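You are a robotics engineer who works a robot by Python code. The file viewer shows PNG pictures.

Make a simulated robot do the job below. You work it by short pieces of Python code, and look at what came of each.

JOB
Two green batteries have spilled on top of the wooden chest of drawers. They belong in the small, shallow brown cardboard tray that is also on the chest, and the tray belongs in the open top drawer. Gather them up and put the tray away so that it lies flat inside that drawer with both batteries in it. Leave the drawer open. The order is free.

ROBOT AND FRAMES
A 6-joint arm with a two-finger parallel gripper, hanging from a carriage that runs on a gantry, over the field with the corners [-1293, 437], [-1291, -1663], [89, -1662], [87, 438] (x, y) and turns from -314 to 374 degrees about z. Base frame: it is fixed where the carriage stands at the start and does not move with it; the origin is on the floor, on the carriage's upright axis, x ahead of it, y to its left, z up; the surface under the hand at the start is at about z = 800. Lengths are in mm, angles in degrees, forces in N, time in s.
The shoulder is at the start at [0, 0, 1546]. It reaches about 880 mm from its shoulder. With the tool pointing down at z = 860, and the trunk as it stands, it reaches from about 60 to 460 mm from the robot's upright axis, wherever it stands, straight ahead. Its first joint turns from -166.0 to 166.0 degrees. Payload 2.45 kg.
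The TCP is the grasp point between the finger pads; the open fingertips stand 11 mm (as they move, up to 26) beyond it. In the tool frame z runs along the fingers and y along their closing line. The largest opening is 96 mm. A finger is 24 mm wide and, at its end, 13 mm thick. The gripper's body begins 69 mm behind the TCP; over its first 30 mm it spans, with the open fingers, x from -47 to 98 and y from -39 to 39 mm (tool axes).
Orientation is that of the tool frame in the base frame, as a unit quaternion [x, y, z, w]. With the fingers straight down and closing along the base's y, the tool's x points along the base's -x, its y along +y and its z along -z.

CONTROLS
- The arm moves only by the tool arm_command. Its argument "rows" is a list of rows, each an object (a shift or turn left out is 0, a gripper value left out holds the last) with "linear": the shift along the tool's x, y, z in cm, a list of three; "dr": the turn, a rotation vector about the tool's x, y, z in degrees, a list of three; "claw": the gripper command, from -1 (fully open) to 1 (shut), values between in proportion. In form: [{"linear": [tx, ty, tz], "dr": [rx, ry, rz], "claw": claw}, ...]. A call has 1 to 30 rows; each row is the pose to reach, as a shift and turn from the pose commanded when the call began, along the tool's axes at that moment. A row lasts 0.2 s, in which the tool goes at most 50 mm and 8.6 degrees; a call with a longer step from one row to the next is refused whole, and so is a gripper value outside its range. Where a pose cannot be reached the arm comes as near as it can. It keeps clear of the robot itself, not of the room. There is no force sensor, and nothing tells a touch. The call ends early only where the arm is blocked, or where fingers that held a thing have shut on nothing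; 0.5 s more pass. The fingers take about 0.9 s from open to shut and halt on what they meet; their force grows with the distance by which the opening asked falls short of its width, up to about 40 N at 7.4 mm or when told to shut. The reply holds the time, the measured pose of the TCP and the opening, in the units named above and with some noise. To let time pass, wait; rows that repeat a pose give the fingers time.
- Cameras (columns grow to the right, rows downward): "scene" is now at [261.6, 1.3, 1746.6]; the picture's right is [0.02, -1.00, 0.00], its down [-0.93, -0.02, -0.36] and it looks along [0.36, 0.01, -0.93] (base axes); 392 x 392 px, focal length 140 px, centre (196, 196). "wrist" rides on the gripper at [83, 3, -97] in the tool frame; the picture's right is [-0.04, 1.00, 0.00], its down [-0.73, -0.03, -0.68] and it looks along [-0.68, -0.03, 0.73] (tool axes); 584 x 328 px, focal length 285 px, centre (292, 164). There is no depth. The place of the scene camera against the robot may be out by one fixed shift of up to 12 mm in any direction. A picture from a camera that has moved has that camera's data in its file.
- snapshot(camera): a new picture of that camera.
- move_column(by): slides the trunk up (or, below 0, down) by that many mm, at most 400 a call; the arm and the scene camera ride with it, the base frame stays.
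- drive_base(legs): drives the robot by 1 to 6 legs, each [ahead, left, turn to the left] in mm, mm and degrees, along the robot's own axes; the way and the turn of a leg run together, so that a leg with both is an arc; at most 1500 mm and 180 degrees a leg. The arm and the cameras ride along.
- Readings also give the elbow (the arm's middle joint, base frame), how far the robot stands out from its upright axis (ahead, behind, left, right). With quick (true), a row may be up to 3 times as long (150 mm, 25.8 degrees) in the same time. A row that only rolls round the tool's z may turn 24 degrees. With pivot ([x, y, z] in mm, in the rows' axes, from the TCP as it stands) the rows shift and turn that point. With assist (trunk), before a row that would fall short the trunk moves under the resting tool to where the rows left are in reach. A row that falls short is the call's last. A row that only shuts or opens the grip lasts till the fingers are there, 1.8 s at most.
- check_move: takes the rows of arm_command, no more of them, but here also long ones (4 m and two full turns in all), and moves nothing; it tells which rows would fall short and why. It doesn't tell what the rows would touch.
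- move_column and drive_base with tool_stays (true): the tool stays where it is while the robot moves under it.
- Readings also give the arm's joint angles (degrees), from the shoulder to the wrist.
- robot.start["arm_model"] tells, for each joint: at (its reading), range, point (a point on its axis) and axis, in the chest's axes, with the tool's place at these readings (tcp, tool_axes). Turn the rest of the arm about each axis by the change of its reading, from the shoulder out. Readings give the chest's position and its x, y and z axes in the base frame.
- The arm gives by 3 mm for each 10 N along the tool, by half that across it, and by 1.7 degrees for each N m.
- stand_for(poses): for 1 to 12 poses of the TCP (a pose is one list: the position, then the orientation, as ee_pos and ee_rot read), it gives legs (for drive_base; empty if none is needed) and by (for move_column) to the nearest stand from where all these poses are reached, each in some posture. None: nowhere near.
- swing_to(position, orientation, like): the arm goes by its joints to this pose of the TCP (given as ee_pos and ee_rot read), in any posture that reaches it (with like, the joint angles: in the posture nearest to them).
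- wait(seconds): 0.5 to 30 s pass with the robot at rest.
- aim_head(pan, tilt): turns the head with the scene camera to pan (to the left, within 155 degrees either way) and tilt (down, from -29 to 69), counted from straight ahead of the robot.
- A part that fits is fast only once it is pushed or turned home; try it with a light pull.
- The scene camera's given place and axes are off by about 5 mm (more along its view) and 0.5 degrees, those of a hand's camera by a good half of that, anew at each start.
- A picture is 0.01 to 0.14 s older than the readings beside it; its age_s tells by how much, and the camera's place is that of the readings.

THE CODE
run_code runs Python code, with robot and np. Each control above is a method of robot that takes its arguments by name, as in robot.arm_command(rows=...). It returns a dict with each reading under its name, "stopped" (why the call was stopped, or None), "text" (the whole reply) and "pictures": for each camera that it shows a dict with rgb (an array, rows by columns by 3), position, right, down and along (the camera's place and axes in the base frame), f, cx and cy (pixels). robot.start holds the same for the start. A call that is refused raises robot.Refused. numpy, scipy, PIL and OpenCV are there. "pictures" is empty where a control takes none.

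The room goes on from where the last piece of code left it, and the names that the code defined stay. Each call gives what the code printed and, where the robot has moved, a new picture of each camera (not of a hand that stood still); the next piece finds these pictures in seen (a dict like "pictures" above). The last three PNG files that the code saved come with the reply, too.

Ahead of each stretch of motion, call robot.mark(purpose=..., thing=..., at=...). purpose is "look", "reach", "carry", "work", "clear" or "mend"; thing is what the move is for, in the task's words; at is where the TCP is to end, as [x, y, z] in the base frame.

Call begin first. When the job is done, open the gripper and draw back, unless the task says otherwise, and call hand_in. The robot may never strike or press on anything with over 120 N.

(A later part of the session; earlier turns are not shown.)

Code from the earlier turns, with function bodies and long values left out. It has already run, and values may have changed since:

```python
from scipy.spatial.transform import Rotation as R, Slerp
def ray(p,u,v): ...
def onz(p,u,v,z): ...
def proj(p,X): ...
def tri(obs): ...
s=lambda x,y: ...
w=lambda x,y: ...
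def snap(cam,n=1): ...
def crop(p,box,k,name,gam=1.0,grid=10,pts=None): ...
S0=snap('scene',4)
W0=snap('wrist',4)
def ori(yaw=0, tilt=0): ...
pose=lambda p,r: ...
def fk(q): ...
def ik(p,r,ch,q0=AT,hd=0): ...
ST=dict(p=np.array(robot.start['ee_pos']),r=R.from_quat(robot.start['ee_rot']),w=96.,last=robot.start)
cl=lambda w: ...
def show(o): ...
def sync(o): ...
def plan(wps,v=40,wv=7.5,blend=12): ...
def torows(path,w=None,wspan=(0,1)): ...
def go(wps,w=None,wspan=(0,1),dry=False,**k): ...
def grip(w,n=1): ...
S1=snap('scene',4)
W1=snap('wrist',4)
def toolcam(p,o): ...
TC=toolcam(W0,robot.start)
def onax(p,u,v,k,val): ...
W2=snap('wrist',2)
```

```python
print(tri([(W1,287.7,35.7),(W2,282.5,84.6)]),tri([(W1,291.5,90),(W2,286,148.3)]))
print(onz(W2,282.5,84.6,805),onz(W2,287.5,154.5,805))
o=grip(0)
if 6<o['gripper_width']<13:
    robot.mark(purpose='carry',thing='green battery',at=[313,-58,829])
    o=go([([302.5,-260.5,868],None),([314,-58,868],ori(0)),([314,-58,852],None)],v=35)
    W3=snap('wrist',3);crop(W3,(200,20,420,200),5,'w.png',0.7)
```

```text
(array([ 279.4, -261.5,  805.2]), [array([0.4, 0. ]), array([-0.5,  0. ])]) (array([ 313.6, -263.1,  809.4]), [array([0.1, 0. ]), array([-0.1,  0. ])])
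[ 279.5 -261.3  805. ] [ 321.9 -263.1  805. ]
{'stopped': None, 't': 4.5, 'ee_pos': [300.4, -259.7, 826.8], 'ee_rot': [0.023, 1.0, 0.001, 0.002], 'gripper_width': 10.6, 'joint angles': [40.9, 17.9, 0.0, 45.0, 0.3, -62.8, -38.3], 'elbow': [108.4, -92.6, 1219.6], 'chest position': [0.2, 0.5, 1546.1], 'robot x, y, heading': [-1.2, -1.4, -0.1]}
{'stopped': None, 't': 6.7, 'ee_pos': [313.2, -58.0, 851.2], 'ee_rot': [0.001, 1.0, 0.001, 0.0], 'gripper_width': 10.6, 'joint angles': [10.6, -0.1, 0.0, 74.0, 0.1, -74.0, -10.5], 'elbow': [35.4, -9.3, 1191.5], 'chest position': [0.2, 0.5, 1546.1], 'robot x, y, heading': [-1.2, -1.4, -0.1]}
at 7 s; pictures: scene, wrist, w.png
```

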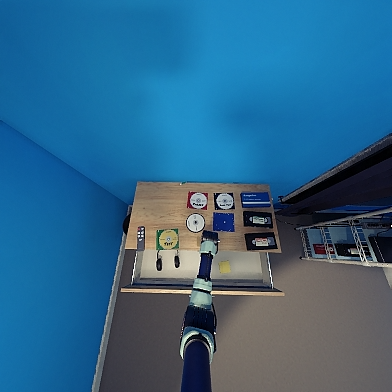

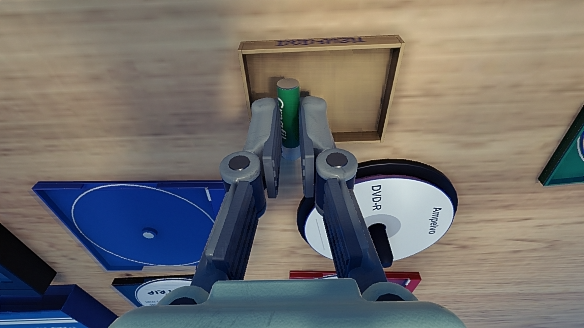

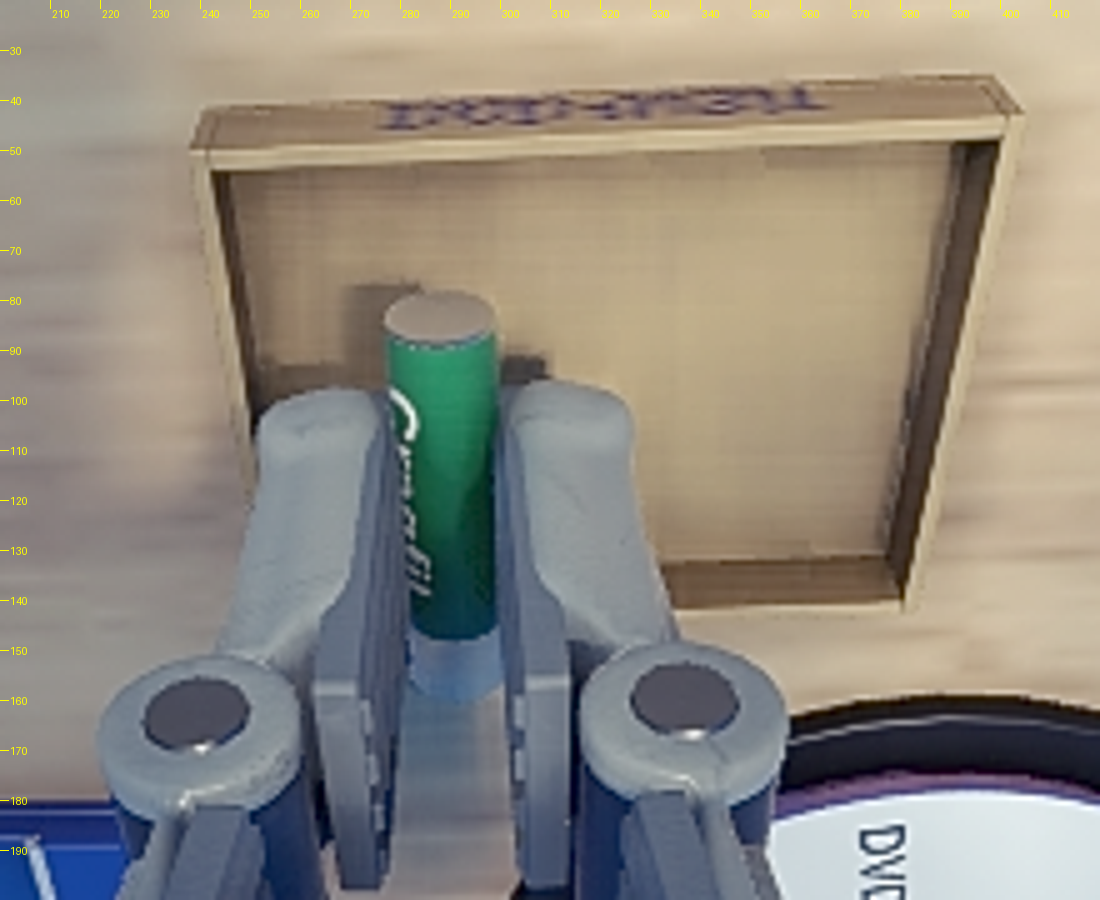

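```python
print('bottom outer',onz(W3,240.5,41.5,800),onz(W3,398.5,35,800))
for z in(811,812,813):
    print(z,'top outer',onz(W3,238,50,z),onz(W3,404.7,42.3,z),onz(W3,383.5,142,z))
    print(z,'top inner',onz(W3,242.2,54.3,z),onz(W3,400,47.8,z),onz(W3,380.5,139.5,z))
for z in(801,802): print('floor',onz(W3,377.5,130.7,z))
zb=851.2-21.6
print('batt',onz(W3,288,83.6,zb),onz(W3,290.7,153.7,zb),'finger outer',onz(W3,251.5,108,830),onz(W3,326.5,106,830))
```

```text
bottom outer [280.  -82.1 800. ] [280.2  -2.7 800. ]
811 top outer [280.1 -81.8 811. ] [279.8  -2.9 811. ] [339.4  -2.4 811. ]
811 top inner [282.2 -80.1 811. ] [282.3  -4.6 811. ] [337.4  -4.6 811. ]
812 top outer [279.7 -81.6 812. ] [279.4  -3.3 812. ] [338.6  -2.8 812. ]
812 top inner [281.8 -80.  812. ] [281.9  -4.9 812. ] [336.6  -4.9 812. ]
813 top outer [279.3 -81.4 813. ] [279.1  -3.7 813. ] [337.8  -3.2 813. ]
813 top inner [281.4 -79.8 813. ] [281.5  -5.3 813. ] [335.8  -5.3 813. ]
floor [338.1  -4.1 801. ]
floor [337.4  -4.4 802. ]
batt [289.  -58.2 829.6] [330.5 -58.8 829.6] finger outer [300.6 -76.2 830. ] [301.  -40.5 830. ]
at 7 s; pictures: none, as the robot has not moved
```

```python
o=go([([313,-57,829.5],None)],v=14)
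robot.mark(purpose='clear',thing='green battery',at=[313,-57,880])
o=grip(16.5)
o=go([([313,-57,880],None)],v=30)
W4=snap('wrist',3);crop(W4,(200,0,420,180),5,'w.png',0.7)
```

```text
{'stopped': None, 't': 7.5, 'ee_pos': [313.6, -57.2, 828.1], 'ee_rot': [0.0, 1.0, 0.001, 0.001], 'gripper_width': 10.6, 'joint angles': [10.5, 1.6, 0.0, 67.5, 0.1, -69.0, -10.5], 'elbow': [47.8, -7.5, 1193.2], 'chest position': [0.2, 0.6, 1546.1], 'robot x, y, heading': [-1.2, -1.4, -0.1]}
{'stopped': None, 't': 8.1, 'ee_pos': [311.4, -57.6, 829.0], 'ee_rot': [0.001, 1.0, 0.001, 0.001], 'gripper_width': 16.6, 'joint angles': [10.6, 1.4, 0.0, 67.7, 0.2, -69.1, -10.6], 'elbow': [43.8, -7.8, 1191.5], 'chest position': [0.2, 0.5, 1546.0], 'robot x, y, heading': [-1.2, -1.4, -0.1]}
{'stopped': None, 't': 9.2, 'ee_pos': [313.4, -57.6, 881.7], 'ee_rot': [0.001, 1.0, 0.001, 0.001], 'gripper_width': 16.6, 'joint angles': [10.4, -2.0, 0.0, 81.9, 0.1, -79.7, -10.4], 'elbow': [22.5, -6.1, 1192.6], 'chest position': [0.3, 0.5, 1546.0], 'robot x, y, heading': [-1.2, -1.4, -0.1]}
at 9 s; pictures: scene, wrist, w.png
```

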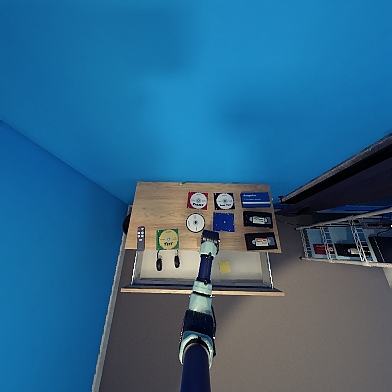

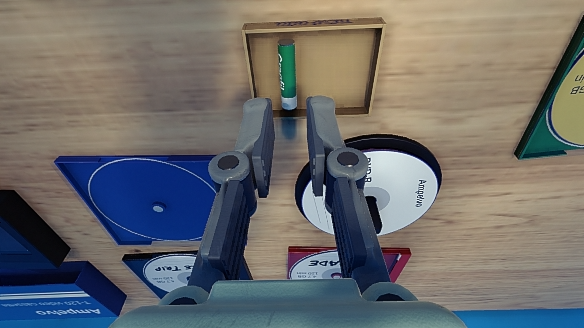

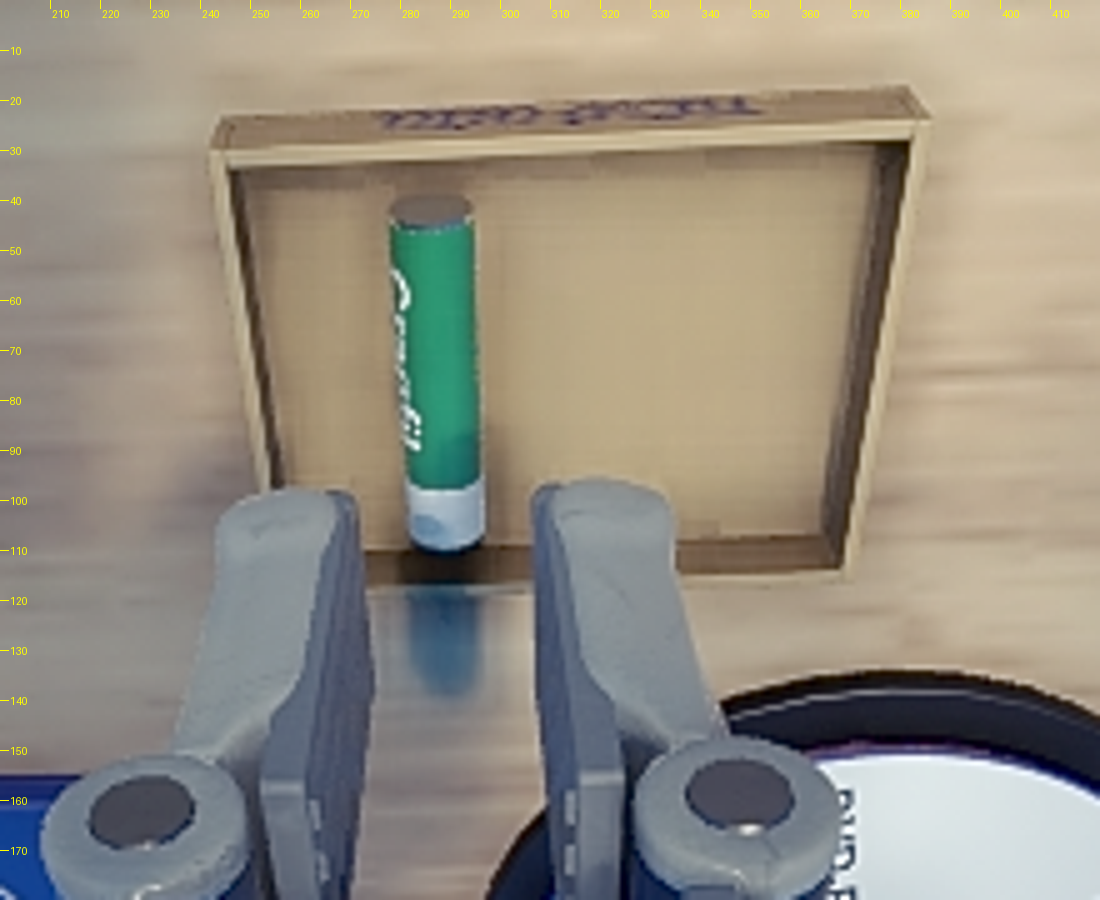

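```python
def ori2(yaw,al,be): return R.from_euler('z',yaw,degrees=True)*R.from_quat([0,1,0,0])*R.from_euler('x',-be,degrees=True)*R.from_euler('y',-al,degrees=True)
def gpts(w):
    pts={}
    pts['tip']=[[x,s*y,z] for x in(-11,11) for s in(-1,1) for y,z in((w/2+.5,26),(w/2+8,25.5),(w/2+13,21))]
    pts['knuckle']=[[x,s*(w/2+22),-17] for x in(-14,14) for s in(-1,1)]
    pts['body']=[[x,y,z] for x in(-47,98) for y in(-39,39) for z in(-69,-99)]
    pts['back']=[[x,y,z] for x in(-50,110) for y in(-48,48) for z in(-150,-260)]
    return {k:np.array(v,float) for k,v in pts.items()}
B=np.array([724,108,805.2])
for yaw,al,be in[(-66,20,6),(-66,25,6),(-66,25,9),(-66,30,8),(-58,25,6),(-76,25,6)]:
    r=ori2(yaw,al,be);p=B-r.apply([5,0,23.5])
    print(yaw,al,be,p,{k:(round((r.apply(v)+p)[:,0].max()),round((r.apply(v)+p)[:,2].min(),1)) for k,v in gpts(22).items()})
r=ori2(-66,25,7);p=B-r.apply([5,0,23.5])
for ch in([85,0,1400],[85,0,1370],[85,0,1340],[85,100,1400],[85,100,1370],[85,100,1340],[85,200,1400],[85,200,1370]):
    print(ch)
    for n,pp,rr in[('g',p,r),('h',p+[-25,20,60],r),('tray',[312,-28,830],ori2(0,25,0)),('trayh',[312,-28,890],ori2(0,25,0)),('tg',[310,-42,824],ori(-90)),('tgh',[310,-42,860],ori(-90)),('dh',[160,-30,860],ori(-90)),('d',[160,-30,650],ori(-90))]:
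        print('   ',n,*ik(pp,rr,np.array(ch,float)))
print('post',tri([(W3,389,262),(W4,377,229)]),tri([(W0,*w(752,5)),(W3,379,231)]))
```

```text
-66 20 6 [720.4 110.  828.9] {'tip': (751, np.float64(799.3)), 'knuckle': (751, np.float64(836.5)), 'body': (756, np.float64(855.9)), 'back': (747, np.float64(926.6))}
-66 25 6 [719.6 111.9 828.5] {'tip': (750, np.float64(798.9)), 'knuckle': (750, np.float64(834.5)), 'body': (753, np.float64(845.4)), 'back': (741, np.float64(912.4))}
-66 25 9 [718.5 111.4 828.3] {'tip': (750, np.float64(797.9)), 'knuckle': (747, np.float64(832.5)), 'body': (747, np.float64(843.1)), 'back': (732, np.float64(909.2))}
-66 30 8 [718.1 113.5 827.8] {'tip': (750, np.float64(797.9)), 'knuckle': (747, np.float64(830.9)), 'body': (745, np.float64(833.1)), 'back': (729, np.float64(895.3))}
-58 25 6 [719.1 111.3 828.5] {'tip': (751, np.float64(798.9)), 'knuckle': (748, np.float64(834.5)), 'body': (752, np.float64(845.4)), 'back': (736, np.float64(912.4))}
-76 25 6 [720.3 112.6 828.5] {'tip': (749, np.float64(798.9)), 'knuckle': (751, np.float64(834.5)), 'body': (753, np.float64(845.4)), 'back': (746, np.float64(912.4))}
[85, 0, 1400]
    g [-17.6  51.8   0.   12.7 -28.4 -54.4  99. ] 40.8 [ 371.6   91.1 1209.8]
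    h [-20.7  56.1   0.   12.7 -27.7 -63.   99.7] 2.1 [ 378.8  110.9 1232.6]
    tray [ 11.9 -33.5   0.  120.2   5.6 -62.3 -13.4] 0.0 [ -76.6   33.9 1084.8]
    trayh [ 11.9 -34.4   0.  131.9   5.2 -73.  -12.3] 0.0 [ -81.3   34.9 1087.3]
    tg [ 10.6 -18.4   0.  113.9   0.  -95.5  79.4] 0.0 [   9.1   14.2 1052.6]
    tgh [  10.6  -18.2    0.   120.5    0.  -102.3   79.4] 0.0 [  10.4   13.9 1052.3]
    dh [ 21.8 -44.6   0.  133.8   0.  -89.2  68.2] 0.0 [-121.8   82.7 1122.4]
    d [ 21.8 -30.3   0.   85.3   0.  -55.   68.2] 0.0 [ -51.7   54.7 1076. ]
[85, 0, 1370]
    g [-17.8  54.1   0.   12.7 -27.8 -57.6  98. ] 27.3 [ 378.5   94.2 1192.1]
    h [-20.7  48.7   0.   33.8 -25.4 -75.5  93.2] 0.0 [ 356.2  102.5 1163.7]
    tray [ 11.9 -34.2   0.  126.2   5.4 -67.5 -12.8] 0.0 [ -80.2   34.7 1056.7]
    trayh [ 11.9 -34.    0.  137.4   5.1 -78.8 -11.8] 0.0 [ -79.4   34.5 1056.3]
    tg [  10.6  -18.3    0.   119.5    0.  -101.2   79.4] 0.0 [   9.8   14.  1022.5]
    tgh [  10.6  -17.4    0.   125.6    0.  -108.2   79.4] 0.0 [  14.9   13.1 1021.4]
    dh [ 21.8 -45.1   0.  139.6   0.  -94.4  68.2] 0.0 [-124.1   83.6 1094.4]
    d [ 21.8 -33.5   0.   93.6   0.  -60.1  68.2] 0.0 [ -68.    61.2 1054.6]
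[85, 0, 1340]
    g [-17.9  56.5   0.   12.7 -27.3 -60.9  96.9] 14.9 [ 385.1   97.1 1175.2]
    h [-20.7  46.7   0.   43.4 -24.8 -82.4  89.9] 0.0 [ 349.3   99.9 1123.6]
    tray [ 11.9 -34.4   0.  131.9   5.2 -73.  -12.3] 0.0 [ -81.3   34.9 1027.3]
    trayh [ 11.9 -33.    0.  142.6   5.  -85.1 -11.2] 0.0 [ -73.9   33.4 1023.4]
    tg [  10.6  -17.6    0.   124.6    0.  -107.    79.4] 0.0 [ 13.7  13.3 991.6]
    tgh [  10.6  -16.1    0.   130.4    0.  -114.3   79.4] 0.0 [ 22.8  11.6 989.8]
    dh [  21.8  -45.1    0.   145.2    0.  -100.1   68.2] 0.0 [-123.9   83.5 1064.3]
    d [ 21.8 -36.2   0.  101.3   0.  -65.1  68.2] 0.0 [ -81.7   66.7 1032.8]
[85, 100, 1400]
    g [ -8.4  51.    0.   12.7 -27.8 -51.3  90.7] 24.1 [ 380.   143.4 1205.8]
    h [-11.1  41.3   0.   42.2 -24.  -72.4  83.7] 0.0 [ 341.3  150.2 1158.3]
    tray [ 43.8 -25.5   0.  116.   17.9 -72.7 -46.5] 0.0 [  -1.2  182.7 1064.8]
    trayh [ 43.8 -25.6   0.  127.3  17.1 -83.4 -43.1] 0.0 [  -1.8  183.3 1065.1]
    tg [ 32.3 -12.4   0.  109.    0.  -96.7  57.7] 0.0 [  51.   121.4 1046.4]
    tgh [  32.3  -12.     0.   115.5    0.  -103.5   57.7] 0.0 [  52.8  120.3 1046.2]
    dh [ 60.  -31.9   0.  129.    0.  -97.1  30. ] 0.0 [   7.   235.2 1080.2]
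    d [ 60.  -21.2   0.   80.8   0.  -59.6  30. ] 0.0 [  38.1  181.3 1056.7]
[85, 100, 1370]
    g [ -8.5  53.4   0.   12.7 -27.2 -54.7  89.5] 10.2 [ 387.6  145.5 1188.3]
    h [-11.1  39.9   0.   50.6 -23.2 -78.8  80.8] 0.0 [ 335.1  148.9 1121.6]
    tray [ 43.8 -25.8   0.  121.8  17.4 -77.9 -44.8] 0.0 [  -2.5  184.  1035.5]
    trayh [ 43.8 -24.9   0.  132.5  17.  -89.1 -41.3] 0.0 [   1.3  180.3 1033.6]
    tg [  32.3  -12.1    0.   114.5    0.  -102.3   57.7] 0.0 [  52.2  120.7 1016.3]
    tgh [  32.3  -11.2    0.   120.5    0.  -109.3   57.7] 0.0 [  57.1  117.6 1015.7]
    dh [  60.   -31.6    0.   134.5    0.  -102.9   30. ] 0.0 [   7.8  233.7 1049.4]
    d [ 60.  -24.    0.   89.3   0.  -65.3  30. ] 0.0 [  29.6  196.  1031.8]
[85, 100, 1340]
    g [ -8.7  50.7   0.   23.8 -25.1 -63.2  85.4] 0.0 [ 378.7  144.7 1144.2]
    h [-11.1  39.4   0.   57.1 -22.9 -84.3  78.5] 0.0 [ 333.2  148.6 1089.7]
    tray [ 43.8 -25.6   0.  127.3  17.1 -83.4 -43.1] 0.0 [  -1.8  183.3 1005.1]
    trayh [ 43.8 -23.5   0.  137.4  17.1 -95.1 -39.5] 0.0 [   7.2  174.7 1000.9]
    tg [  32.3  -11.4    0.   119.5    0.  -108.1   57.7] 0.0 [ 56.  118.3 985.8]
    tgh [  32.3   -9.9    0.   125.     0.  -115.    57.7] 0.8 [ 63.7 113.4 985. ]
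    dh [  60.   -30.7    0.   139.7    0.  -109.    30. ] 0.0 [  10.4  229.2 1016.9]
    d [ 60.  -26.4   0.   97.    0.  -70.7  30. ] 0.0 [  22.7  208.  1006.7]
[85, 200, 1400]
    g [  1.5  50.8   0.   12.7 -26.  -47.6  80.7] 19.6 [ 382.3  192.3 1204.6]
    h [ -0.8  38.3   0.   47.8 -21.4 -70.8  72.7] 0.0 [ 332.9  203.3 1144.7]
    tray [ 59.7 -12.6   0.  106.5  21.7 -81.3 -60.6] 0.0 [  64.   235.9 1046.6]
    trayh [ 59.7 -12.1   0.  117.3  21.4 -91.8 -56.5] 0.0 [  65.4  233.5 1046.3]
    tg [ 47.1  -2.    0.   98.9   0.  -97.   42.9] 0.0 [ 101.5  182.2 1045. ]
    tgh [  47.1   -1.6    0.   105.3    0.  -103.7   42.9] 0.0 [ 103.   180.6 1045.1]
    dh [  71.9  -16.     0.   118.8    0.  -102.8   18.1] 0.0 [  65.6  259.5 1049.7]
    d [ 71.9  -7.6   0.   70.1   0.  -62.5  18.1] 0.0 [  81.6  210.4 1044.3]
[85, 200, 1370]
    g [  1.3  53.2   0.   12.7 -25.3 -51.   79.6] 5.4 [ 390.2  193.  1187.2]
    h [ -0.8  37.3   0.   55.3 -20.7 -76.9  70.3] 0.0 [ 328.4  203.3 1110.4]
    tray [ 59.7 -12.6   0.  112.1  21.4 -86.5 -58.5] 0.0 [  63.9  236.  1016.6]
    trayh [ 59.7 -11.1   0.  122.2  21.6 -97.3 -54.3] 0.0 [  68.5  228.2 1015.6]
    tg [  47.1   -1.7    0.   104.3    0.  -102.6   42.9] 0.0 [ 102.5  181.1 1015.1]
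    tgh [  47.1   -0.8    0.   110.1    0.  -109.3   42.9] 0.0 [ 106.4  177.  1015.5]
    dh [  71.9  -15.2    0.   123.9    0.  -108.7   18.1] 0.0 [  67.1  254.9 1018.9]
    d [ 71.9 -10.5   0.   79.3   0.  -68.9  18.1] 0.0 [  76.2  227.1 1015.3]
post (array([428.7,   8.9, 842.3]), [array([-1.2,  0.3]), array([ 1.1, -0.3])]) (array([439.5,   8.9, 808.6]), [array([ 3.1, -1.4]), array([-3.4,  0.9])])
at 9 s; pictures: none, as the robot has not moved
```

```python
RB=ori2(-66,25,7)
print(ik([520,0,935],RB,np.array([0,0,1546.])),ik([605,120,935],RB,np.array([85,120,1316.])))
wps=[([370,-45,915],ori2(-20,8,2)),([520,0,935],RB)]
go(wps,w=26,dry=True)
robot.mark(purpose='reach',thing='green battery by the wall',at=[719,112,829])
o=go(wps,w=26)
if not o['stopped']:
    o=robot.drive_base(legs=[[84,120,0]]);sync(o)
if not o['stopped']:
    o=robot.move_column(by=-230,tool_stays=True);sync(o)
W5=snap('wrist',3);S5=snap('scene',4)
crop(W5,(0,0,584,328),2,'w.png',0.7,20);crop(S5,(60,130,330,330),5,'s.png',0.7)
```

```text
(array([ -9.3,  24. ,   0. ,  53.1, -24.7, -65.9,  84.9]), 0.0, array([ 175.1,   28.8, 1237.5])) (array([  -9.3,   25.5,    0. ,   94.9,  -23.3, -105.7,   67.6]), 0.0, array([ 267.6,  150. , 1012. ]))
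11 every row is in reach
{'stopped': None, 't': 11.8, 'ee_pos': [518.9, 0.2, 934.6], 'ee_rot': [0.543, 0.81, -0.066, 0.214], 'gripper_width': 25.8, 'joint angles': [-9.4, 23.7, 0.0, 53.6, -24.5, -66.0, 84.9], 'elbow': [175.2, 31.2, 1238.8], 'chest position': [0.1, 0.5, 1546.0], 'robot x, y, heading': [-1.2, -1.4, -0.1]}
{'stopped': None, 't': 13.3, 'ee_pos': [601.4, 120.3, 934.3], 'ee_rot': [0.542, 0.81, -0.065, 0.215], 'gripper_width': 25.8, 'joint angles': [-9.3, 23.7, 0.0, 53.7, -24.5, -65.9, 84.8], 'elbow': [254.1, 147.2, 1236.6], 'chest position': [81.6, 120.0, 1545.7], 'robot x, y, heading': [81.2, 119.8, -0.0]}
{'stopped': None, 't': 17.2, 'ee_pos': [602.6, 121.1, 934.8], 'ee_rot': [0.541, 0.81, -0.064, 0.215], 'gripper_width': 25.8, 'joint angles': [-9.3, 25.2, 0.0, 95.4, -23.1, -105.7, 67.6], 'elbow': [262.1, 150.3, 1009.9], 'chest position': [83.9, 120.3, 1316.3], 'robot x, y, heading': [81.4, 120.3, -0.0]}
at 17 s; pictures: scene, wrist, w.png, s.png
```

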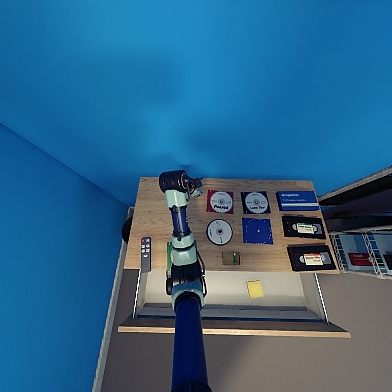

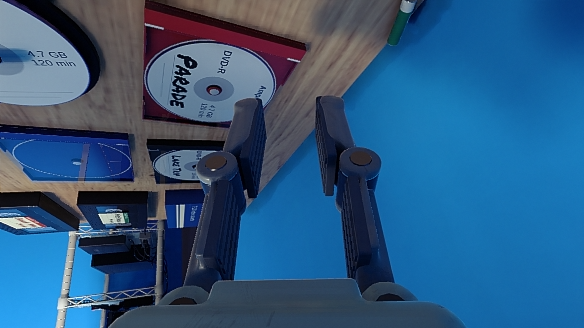

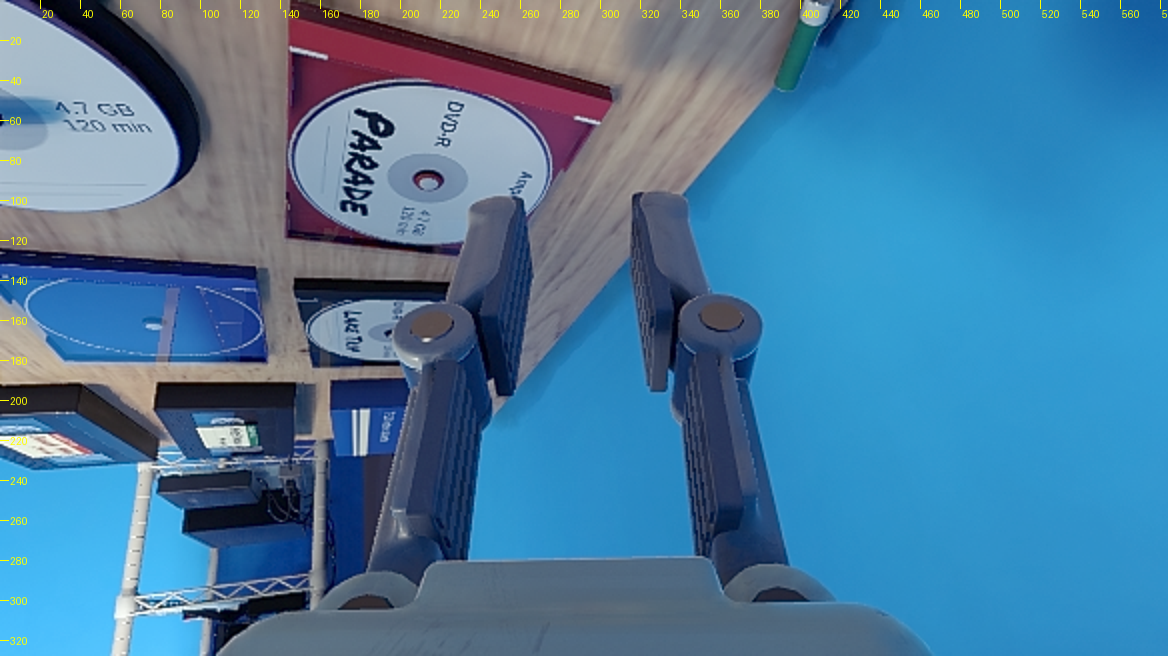

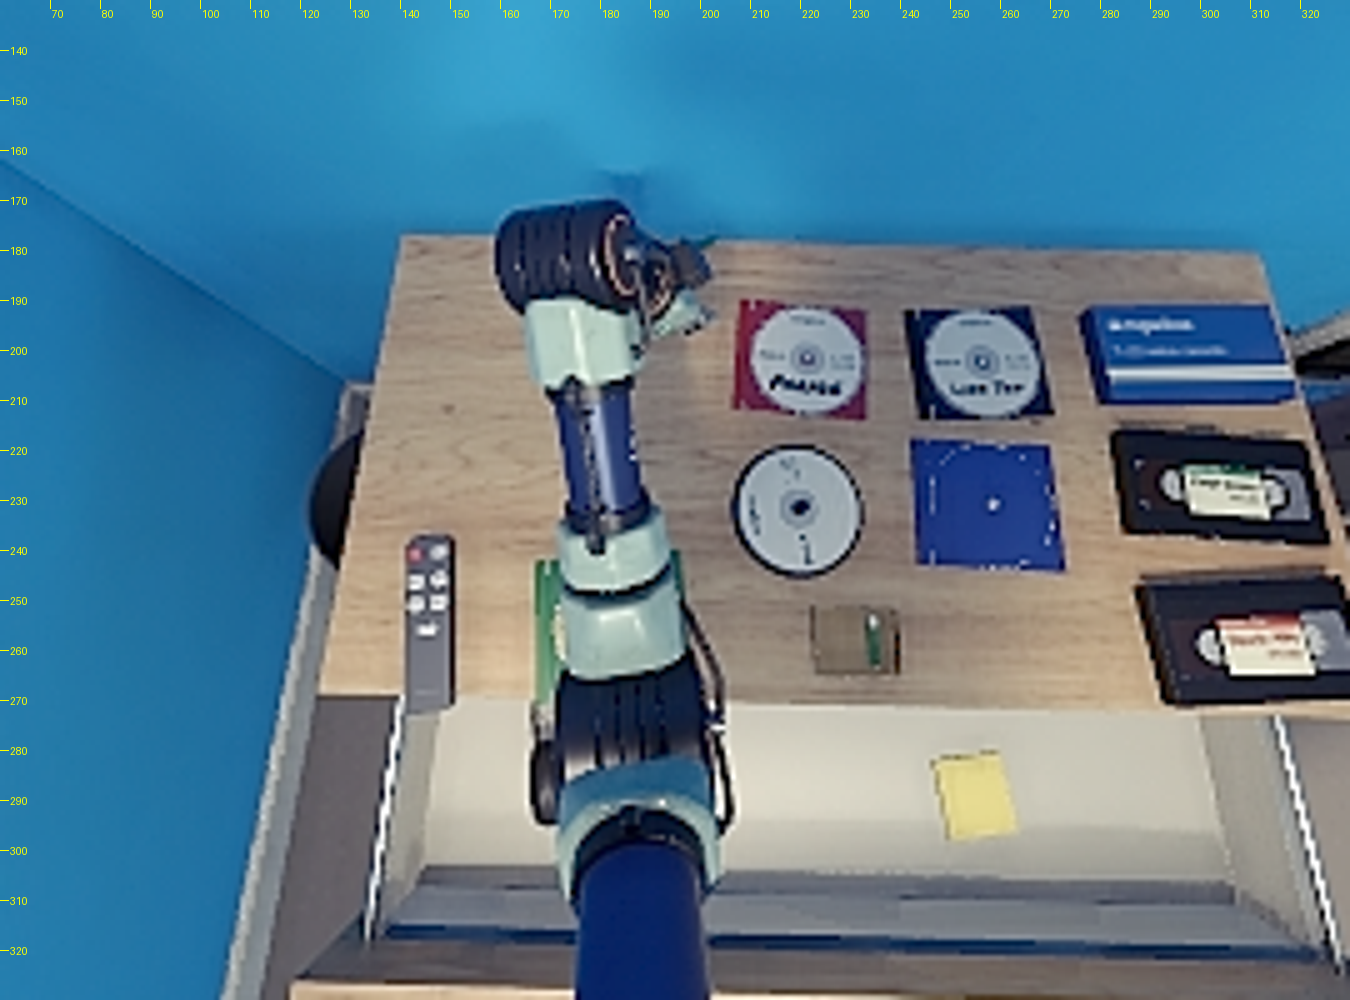

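```python
print(W5['position'],S5['position'])
print('edge',[onz(W5,u,v,800) for u,v in[(385,47),(343,95),(310,133),(260,190)]])
print('band',[onz(W5,u,v,800) for u,v in[(440,20),(400,60),(350,110),(252,212)]])
print('batt',onz(W5,392.5,42.5,805),onz(W5,406,9,805))
print('corner',tri([(S0,128.5,205.2),(S5,129,206.5)]))
print('hub',tri([(W0,*w(721,342)),(W5,213.5,89.5)]),onz(W5,213.5,89.5,806),onz(W0,*w(721,342),806))
crop(S0,(210,252,240,282),24,'a.png',1,5);crop(S5,(238,272,272,306),22,'b.png',1,5)
crop(W5,(330,0,480,120),8,'w.png',0.7)
```

```text
[550.8 226.  989.7] [ 344.5  122.4 1517.3]
edge [array([734.5,  78.6, 800. ]), array([733.5,   4.3, 800. ]), array([732.6, -84.3, 800. ]), array([ 729.2, -329.1,  800. ])]
band [array([763.6, 117. , 800. ]), array([762.3,  67.9, 800. ]), array([760., -22., 800.]), array([ 758.7, -511.1,  800. ])]
batt [733.1  88.8 805. ] [720.  120.3 805. ]
corner (array([693.7, 729.5, 324.2]), [array([ 0.2, -0.1]), array([-0.2,  0.1])])
hub (array([590.9, -11.8, 802.9]), [array([ 0.3, -1. ]), array([1. , 1.1])]) [589.   -6.4 806. ] [590.1 -12.2 806. ]
at 17 s; pictures: a.png, b.png, w.png
```

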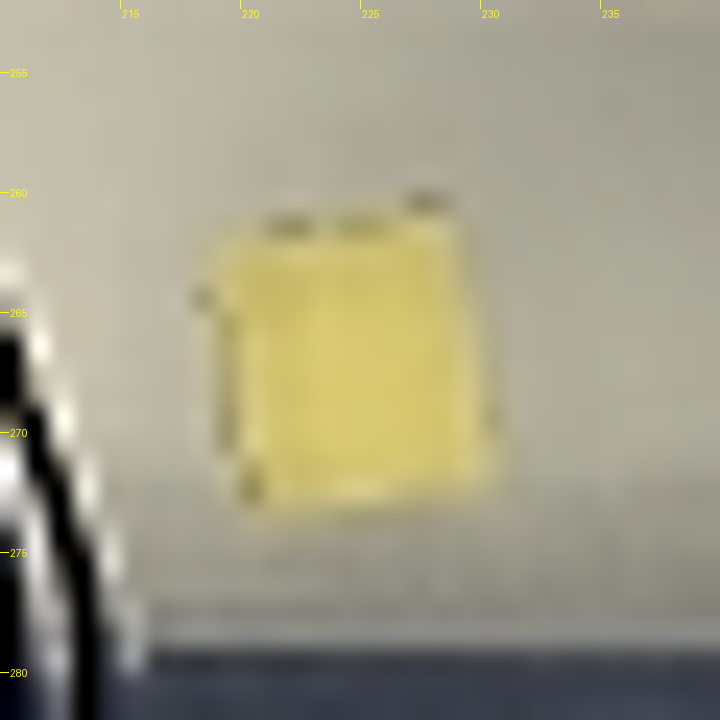

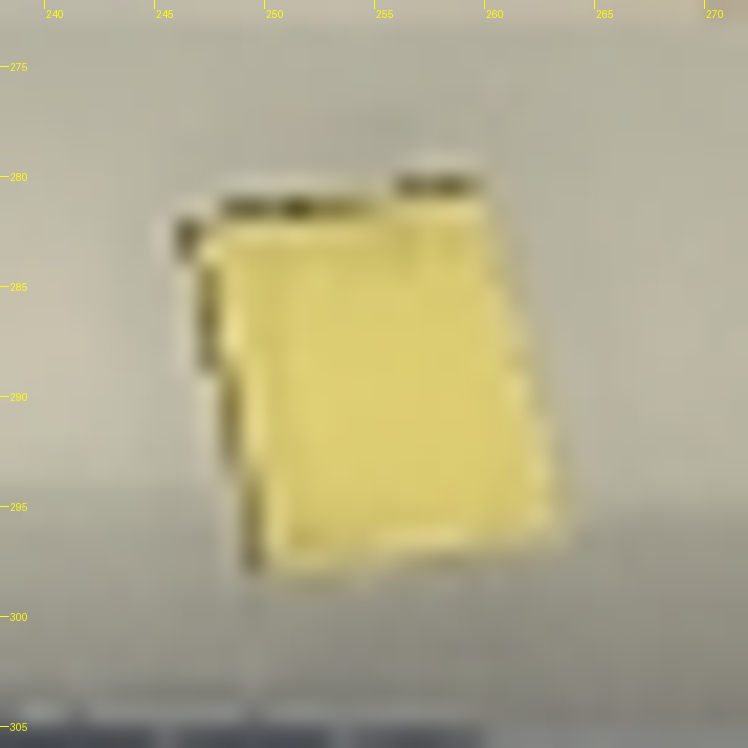

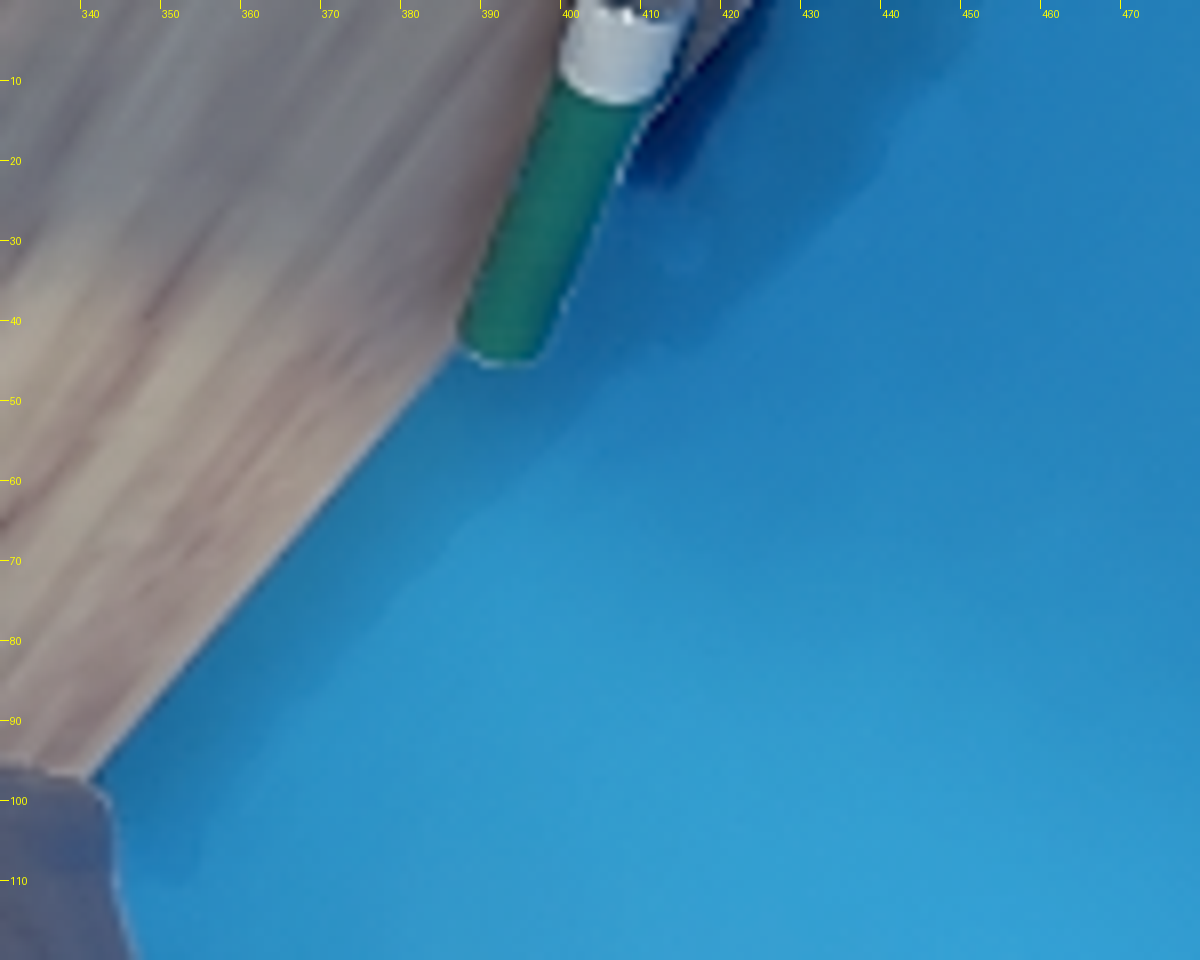

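```python
print('note',tri([(S0,224.7,267.1),(S5,255.2,289.4)]),'ref blue hub',tri([(S0,224.6,222),(S5,258.6,230.7)]),'ref tray',tri([(S1,203,241.6),(S5,231,257.8)]))
B=np.array([725,108.5,805.2]);PG=B-RB.apply([5,0,22.5]);PH=PG+[-7,5,32]
print(PG,PH)
go([(PH+[-20,5,25],RB),(PH,RB),(PG,RB)],dry=True)
o=go([(PH+[-20,5,22],RB),(PH,RB)],v=28)
W6=snap('wrist',3);crop(W6,(200,0,400,170),6,'w.png',0.7)
S6=snap('scene',3);crop(S6,(140,130,240,230),9,'s.png',0.7)
```

```text
note (array([ 151.1, -209.7,  612. ]), [array([-0.1,  0.1]), array([ 0.1, -0.2])]) ref blue hub (array([ 442.6, -187. ,  808.1]), [array([-0. ,  0.1]), array([ 0. , -0.1])]) ref tray (array([314.8, -42.8, 800.2]), [array([ 0., -0.]), array([-0. ,  0.1])])
[720.5 111.9 827.5] [713.5 116.9 859.5]
6 every row is in reach
{'stopped': None, 't': 19.2, 'ee_pos': [711.2, 116.7, 859.8], 'ee_rot': [0.544, 0.809, -0.07, 0.212], 'gripper_width': 25.8, 'joint angles': [-7.2, 43.3, 0.0, 48.8, -22.3, -79.1, 76.7], 'elbow': [352.0, 156.2, 1083.0], 'chest position': [83.8, 120.2, 1316.4], 'robot x, y, heading': [81.4, 120.2, -0.0]}
at 19 s; pictures: scene, wrist, w.png, s.png
```

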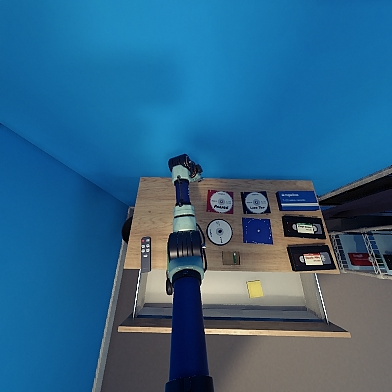

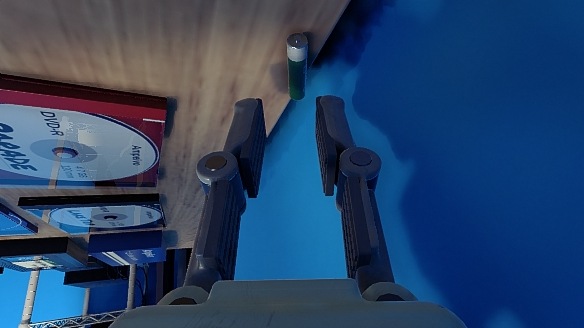

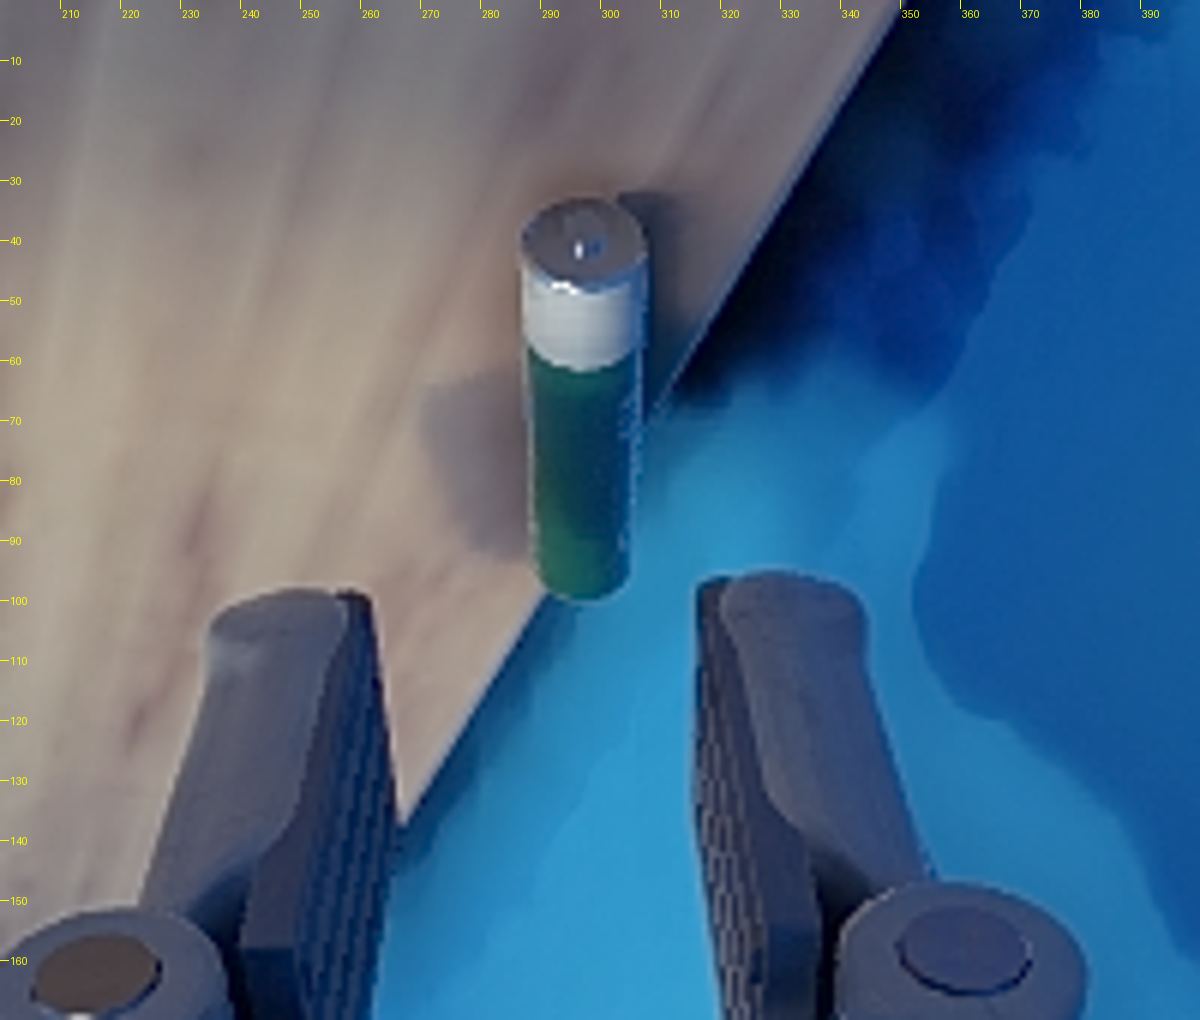

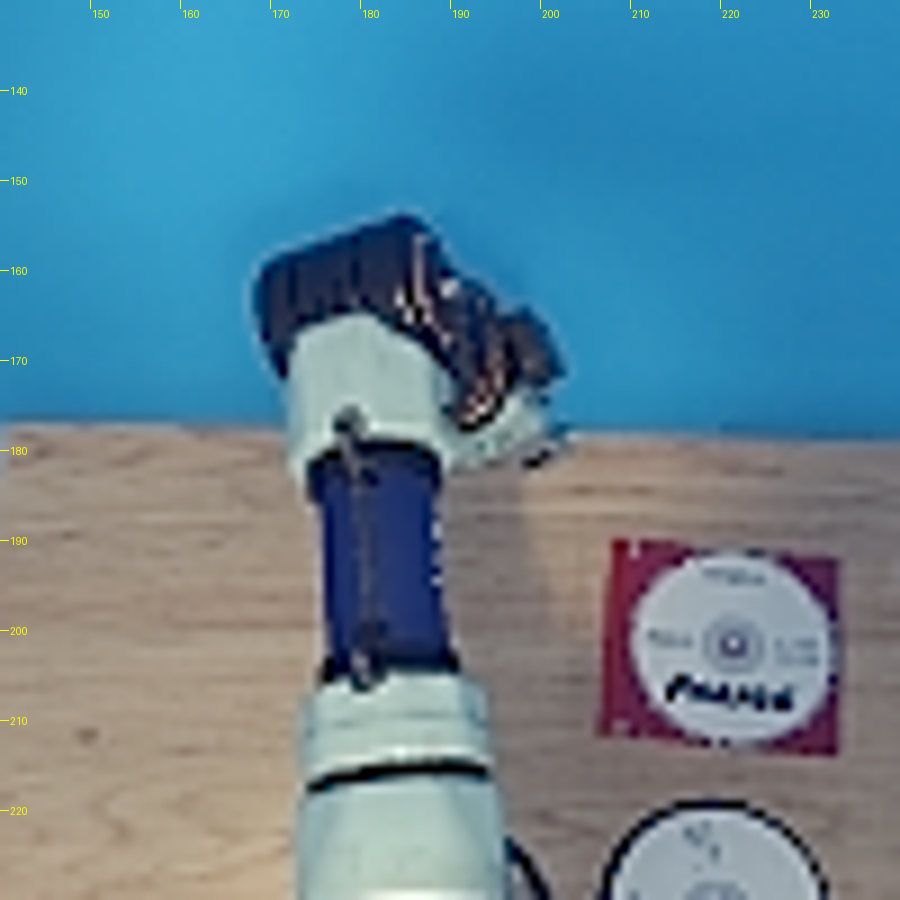

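```python
o6=ST['last'];o5=dict(ee_pos=[602.6,121.1,934.8],ee_rot=[0.541,0.81,-0.064,0.215])
X,e=tri([(toolcam(S5,o5),198,178),(toolcam(S6,o6),198.5,164)]);print('bump',X,e,RB.apply(X)+PG)
X,e=tri([(toolcam(S5,o5),183,169.7),(toolcam(S6,o6),185,153.7)]);print('motor',X,e,RB.apply(X)+PG)
for z in(803,805,807):
    a,b=onz(W6,297.3,40.7,z),onz(W6,297.2,93.7,z);print(z,a,b,(a+b)/2,np.linalg.norm(a-b),np.degrees(np.arctan2(*(b-a)[[1,0]])),np.linalg.norm(onz(W6,286.8,41,z)-onz(W6,307.8,41,z)))
print(tri([(W6,297.2,93.7),(W5,392.7,42.3)]),tri([(W6,297.3,40.7),(W0,382.3,200.3)]))
print('edge',onz(W6,349.5,0,800),onz(W6,267,137,800))
```

```text
bump [ -52.3    3.3 -130.2] [array([-0.3,  0. ]), array([ 0.3, -0. ])] [704.8 113.3 967. ]
motor [ -48.9    4.  -255.1] [array([-1.5, -0.1]), array([1.2, 0.1])] [ 670.3  159.1 1078. ]
803 [718.7 128.  803. ] [735.3  88.  803. ] [727. 108. 803.] 43.332107717660534 -67.48942483829302 10.684630160841769
805 [717.7 129.7 805. ] [734.   90.4 805. ] [725.8 110.  805. ] 42.54281613810389 -67.48942483829306 10.490010303631637
807 [716.7 131.4 807. ] [732.7  92.8 807. ] [724.7 112.1 807. ] 41.75352455854726 -67.48942483829296 10.295390446421376
(array([735.8,  87. , 802.2]), [array([-0.,  0.]), array([-0., -0.])]) (array([719.7, 127. , 802.8]), [array([1. , 1.5]), array([ 0.2, -0.5])])
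edge [734.4 153.  800. ] [734.6  25.  800. ]
at 19 s; pictures: none, as the robot has not moved
```

```python
RG2=ori2(-67,25,5);B=np.array([728,110,805.2])
PG=B-RG2.apply([6.5,0,21.5]);print(PG,{k:(round((RG2.apply(v)+PG)[:,0].max()),round((RG2.apply(v)+PG)[:,2].min(),1)) for k,v in gpts(26).items()})
PG=PG+[1,0,1.2]
o=go([(PG+[-1,0,18],RG2),(PG,RG2)],v=12,blend=4)
W7=snap('wrist',3);crop(W7,(220,50,370,200),7,'w.png',0.6)
```

```text
[725.  112.2 827.3] {'tip': (757, np.float64(797.9)), 'knuckle': (758, np.float64(833.8)), 'body': (759, np.float64(845.0)), 'back': (749, np.float64(912.3))}
{'stopped': None, 't': 20.5, 'ee_pos': [725.2, 112.3, 829.3], 'ee_rot': [0.548, 0.807, -0.087, 0.203], 'gripper_width': 25.8, 'joint angles': [-6.8, 54.6, 0.0, 20.8, -25.1, -66.0, 83.7], 'elbow': [391.1, 158.0, 1140.9], 'chest position': [83.9, 120.2, 1316.5], 'robot x, y, heading': [81.4, 120.3, -0.0]}
at 20 s; pictures: scene, wrist, w.png
```

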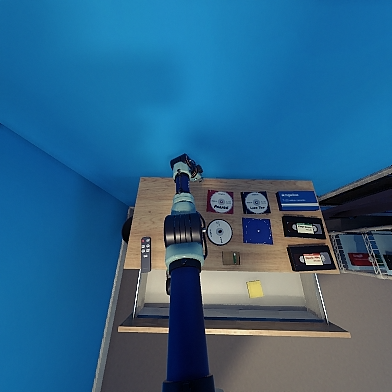

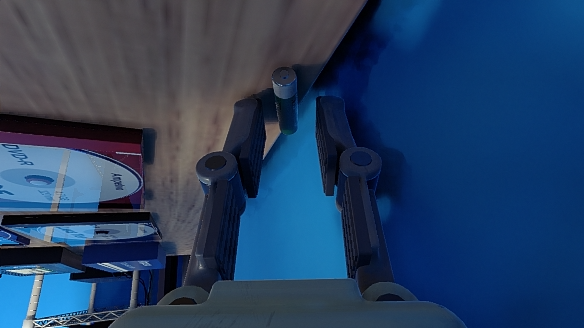

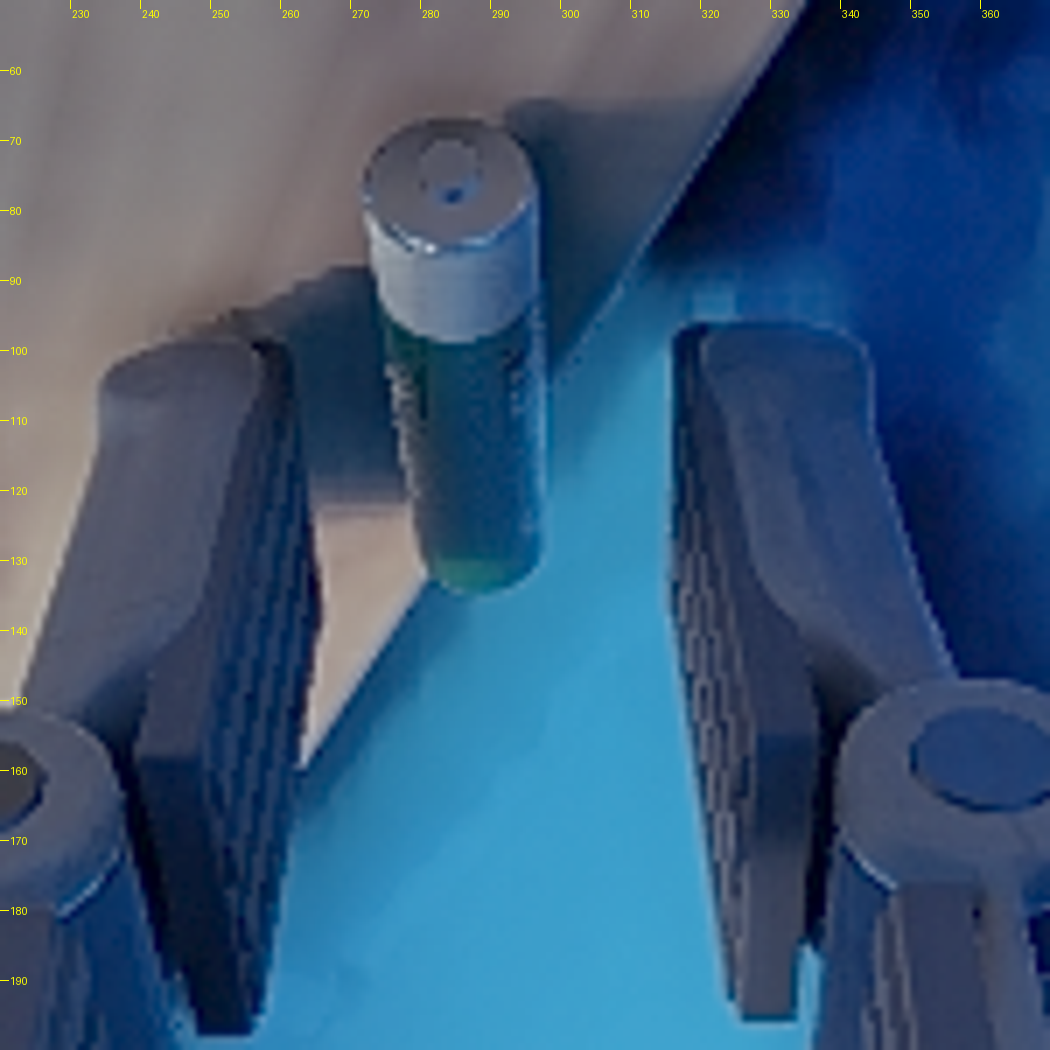

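```python
o7=ST['last'];r7=R.from_quat(o7['ee_rot'])
for z in(804,805,806):
    a,b=onz(W7,284.3,76.6,z),onz(W7,288.3,126.8,z);print(z,a,b,np.linalg.norm(a-b),r7.inv().apply((a+b)/2-o7['ee_pos']))
print(tri([(W7,284.3,76.6),(W6,297.3,40.7)]))
o=grip(0)
W8=snap('wrist',3);crop(W8,(220,50,370,200),7,'w.png',0.6)
```

```text
804 [717.4 128.9 804. ] [733.5  89.2 804. ] 42.80732934456422 [ 7.9 -3.1 24.1]
805 [716.9 130.  805. ] [732.8  90.9 805. ] 42.274236824706634 [ 8.8 -3.  22.5]
806 [716.4 131.1 806. ] [732.1  92.5 806. ] 41.74114430484904 [ 9.7 -3.  21. ]
(array([717.1, 130.2, 805.4]), [array([0.7, 0.5]), array([-0.6, -0.5])])
{'stopped': None, 't': 21.3, 'ee_pos': [725.9, 111.0, 829.8], 'ee_rot': [0.547, 0.807, -0.089, 0.203], 'gripper_width': 10.4, 'joint angles': [-6.9, 55.2, 0.0, 19.5, -25.3, -65.5, 84.0], 'elbow': [392.6, 156.4, 1146.9], 'chest position': [83.9, 120.3, 1316.3], 'robot x, y, heading': [81.5, 120.3, -0.0]}
at 21 s; pictures: scene, wrist, w.png
```

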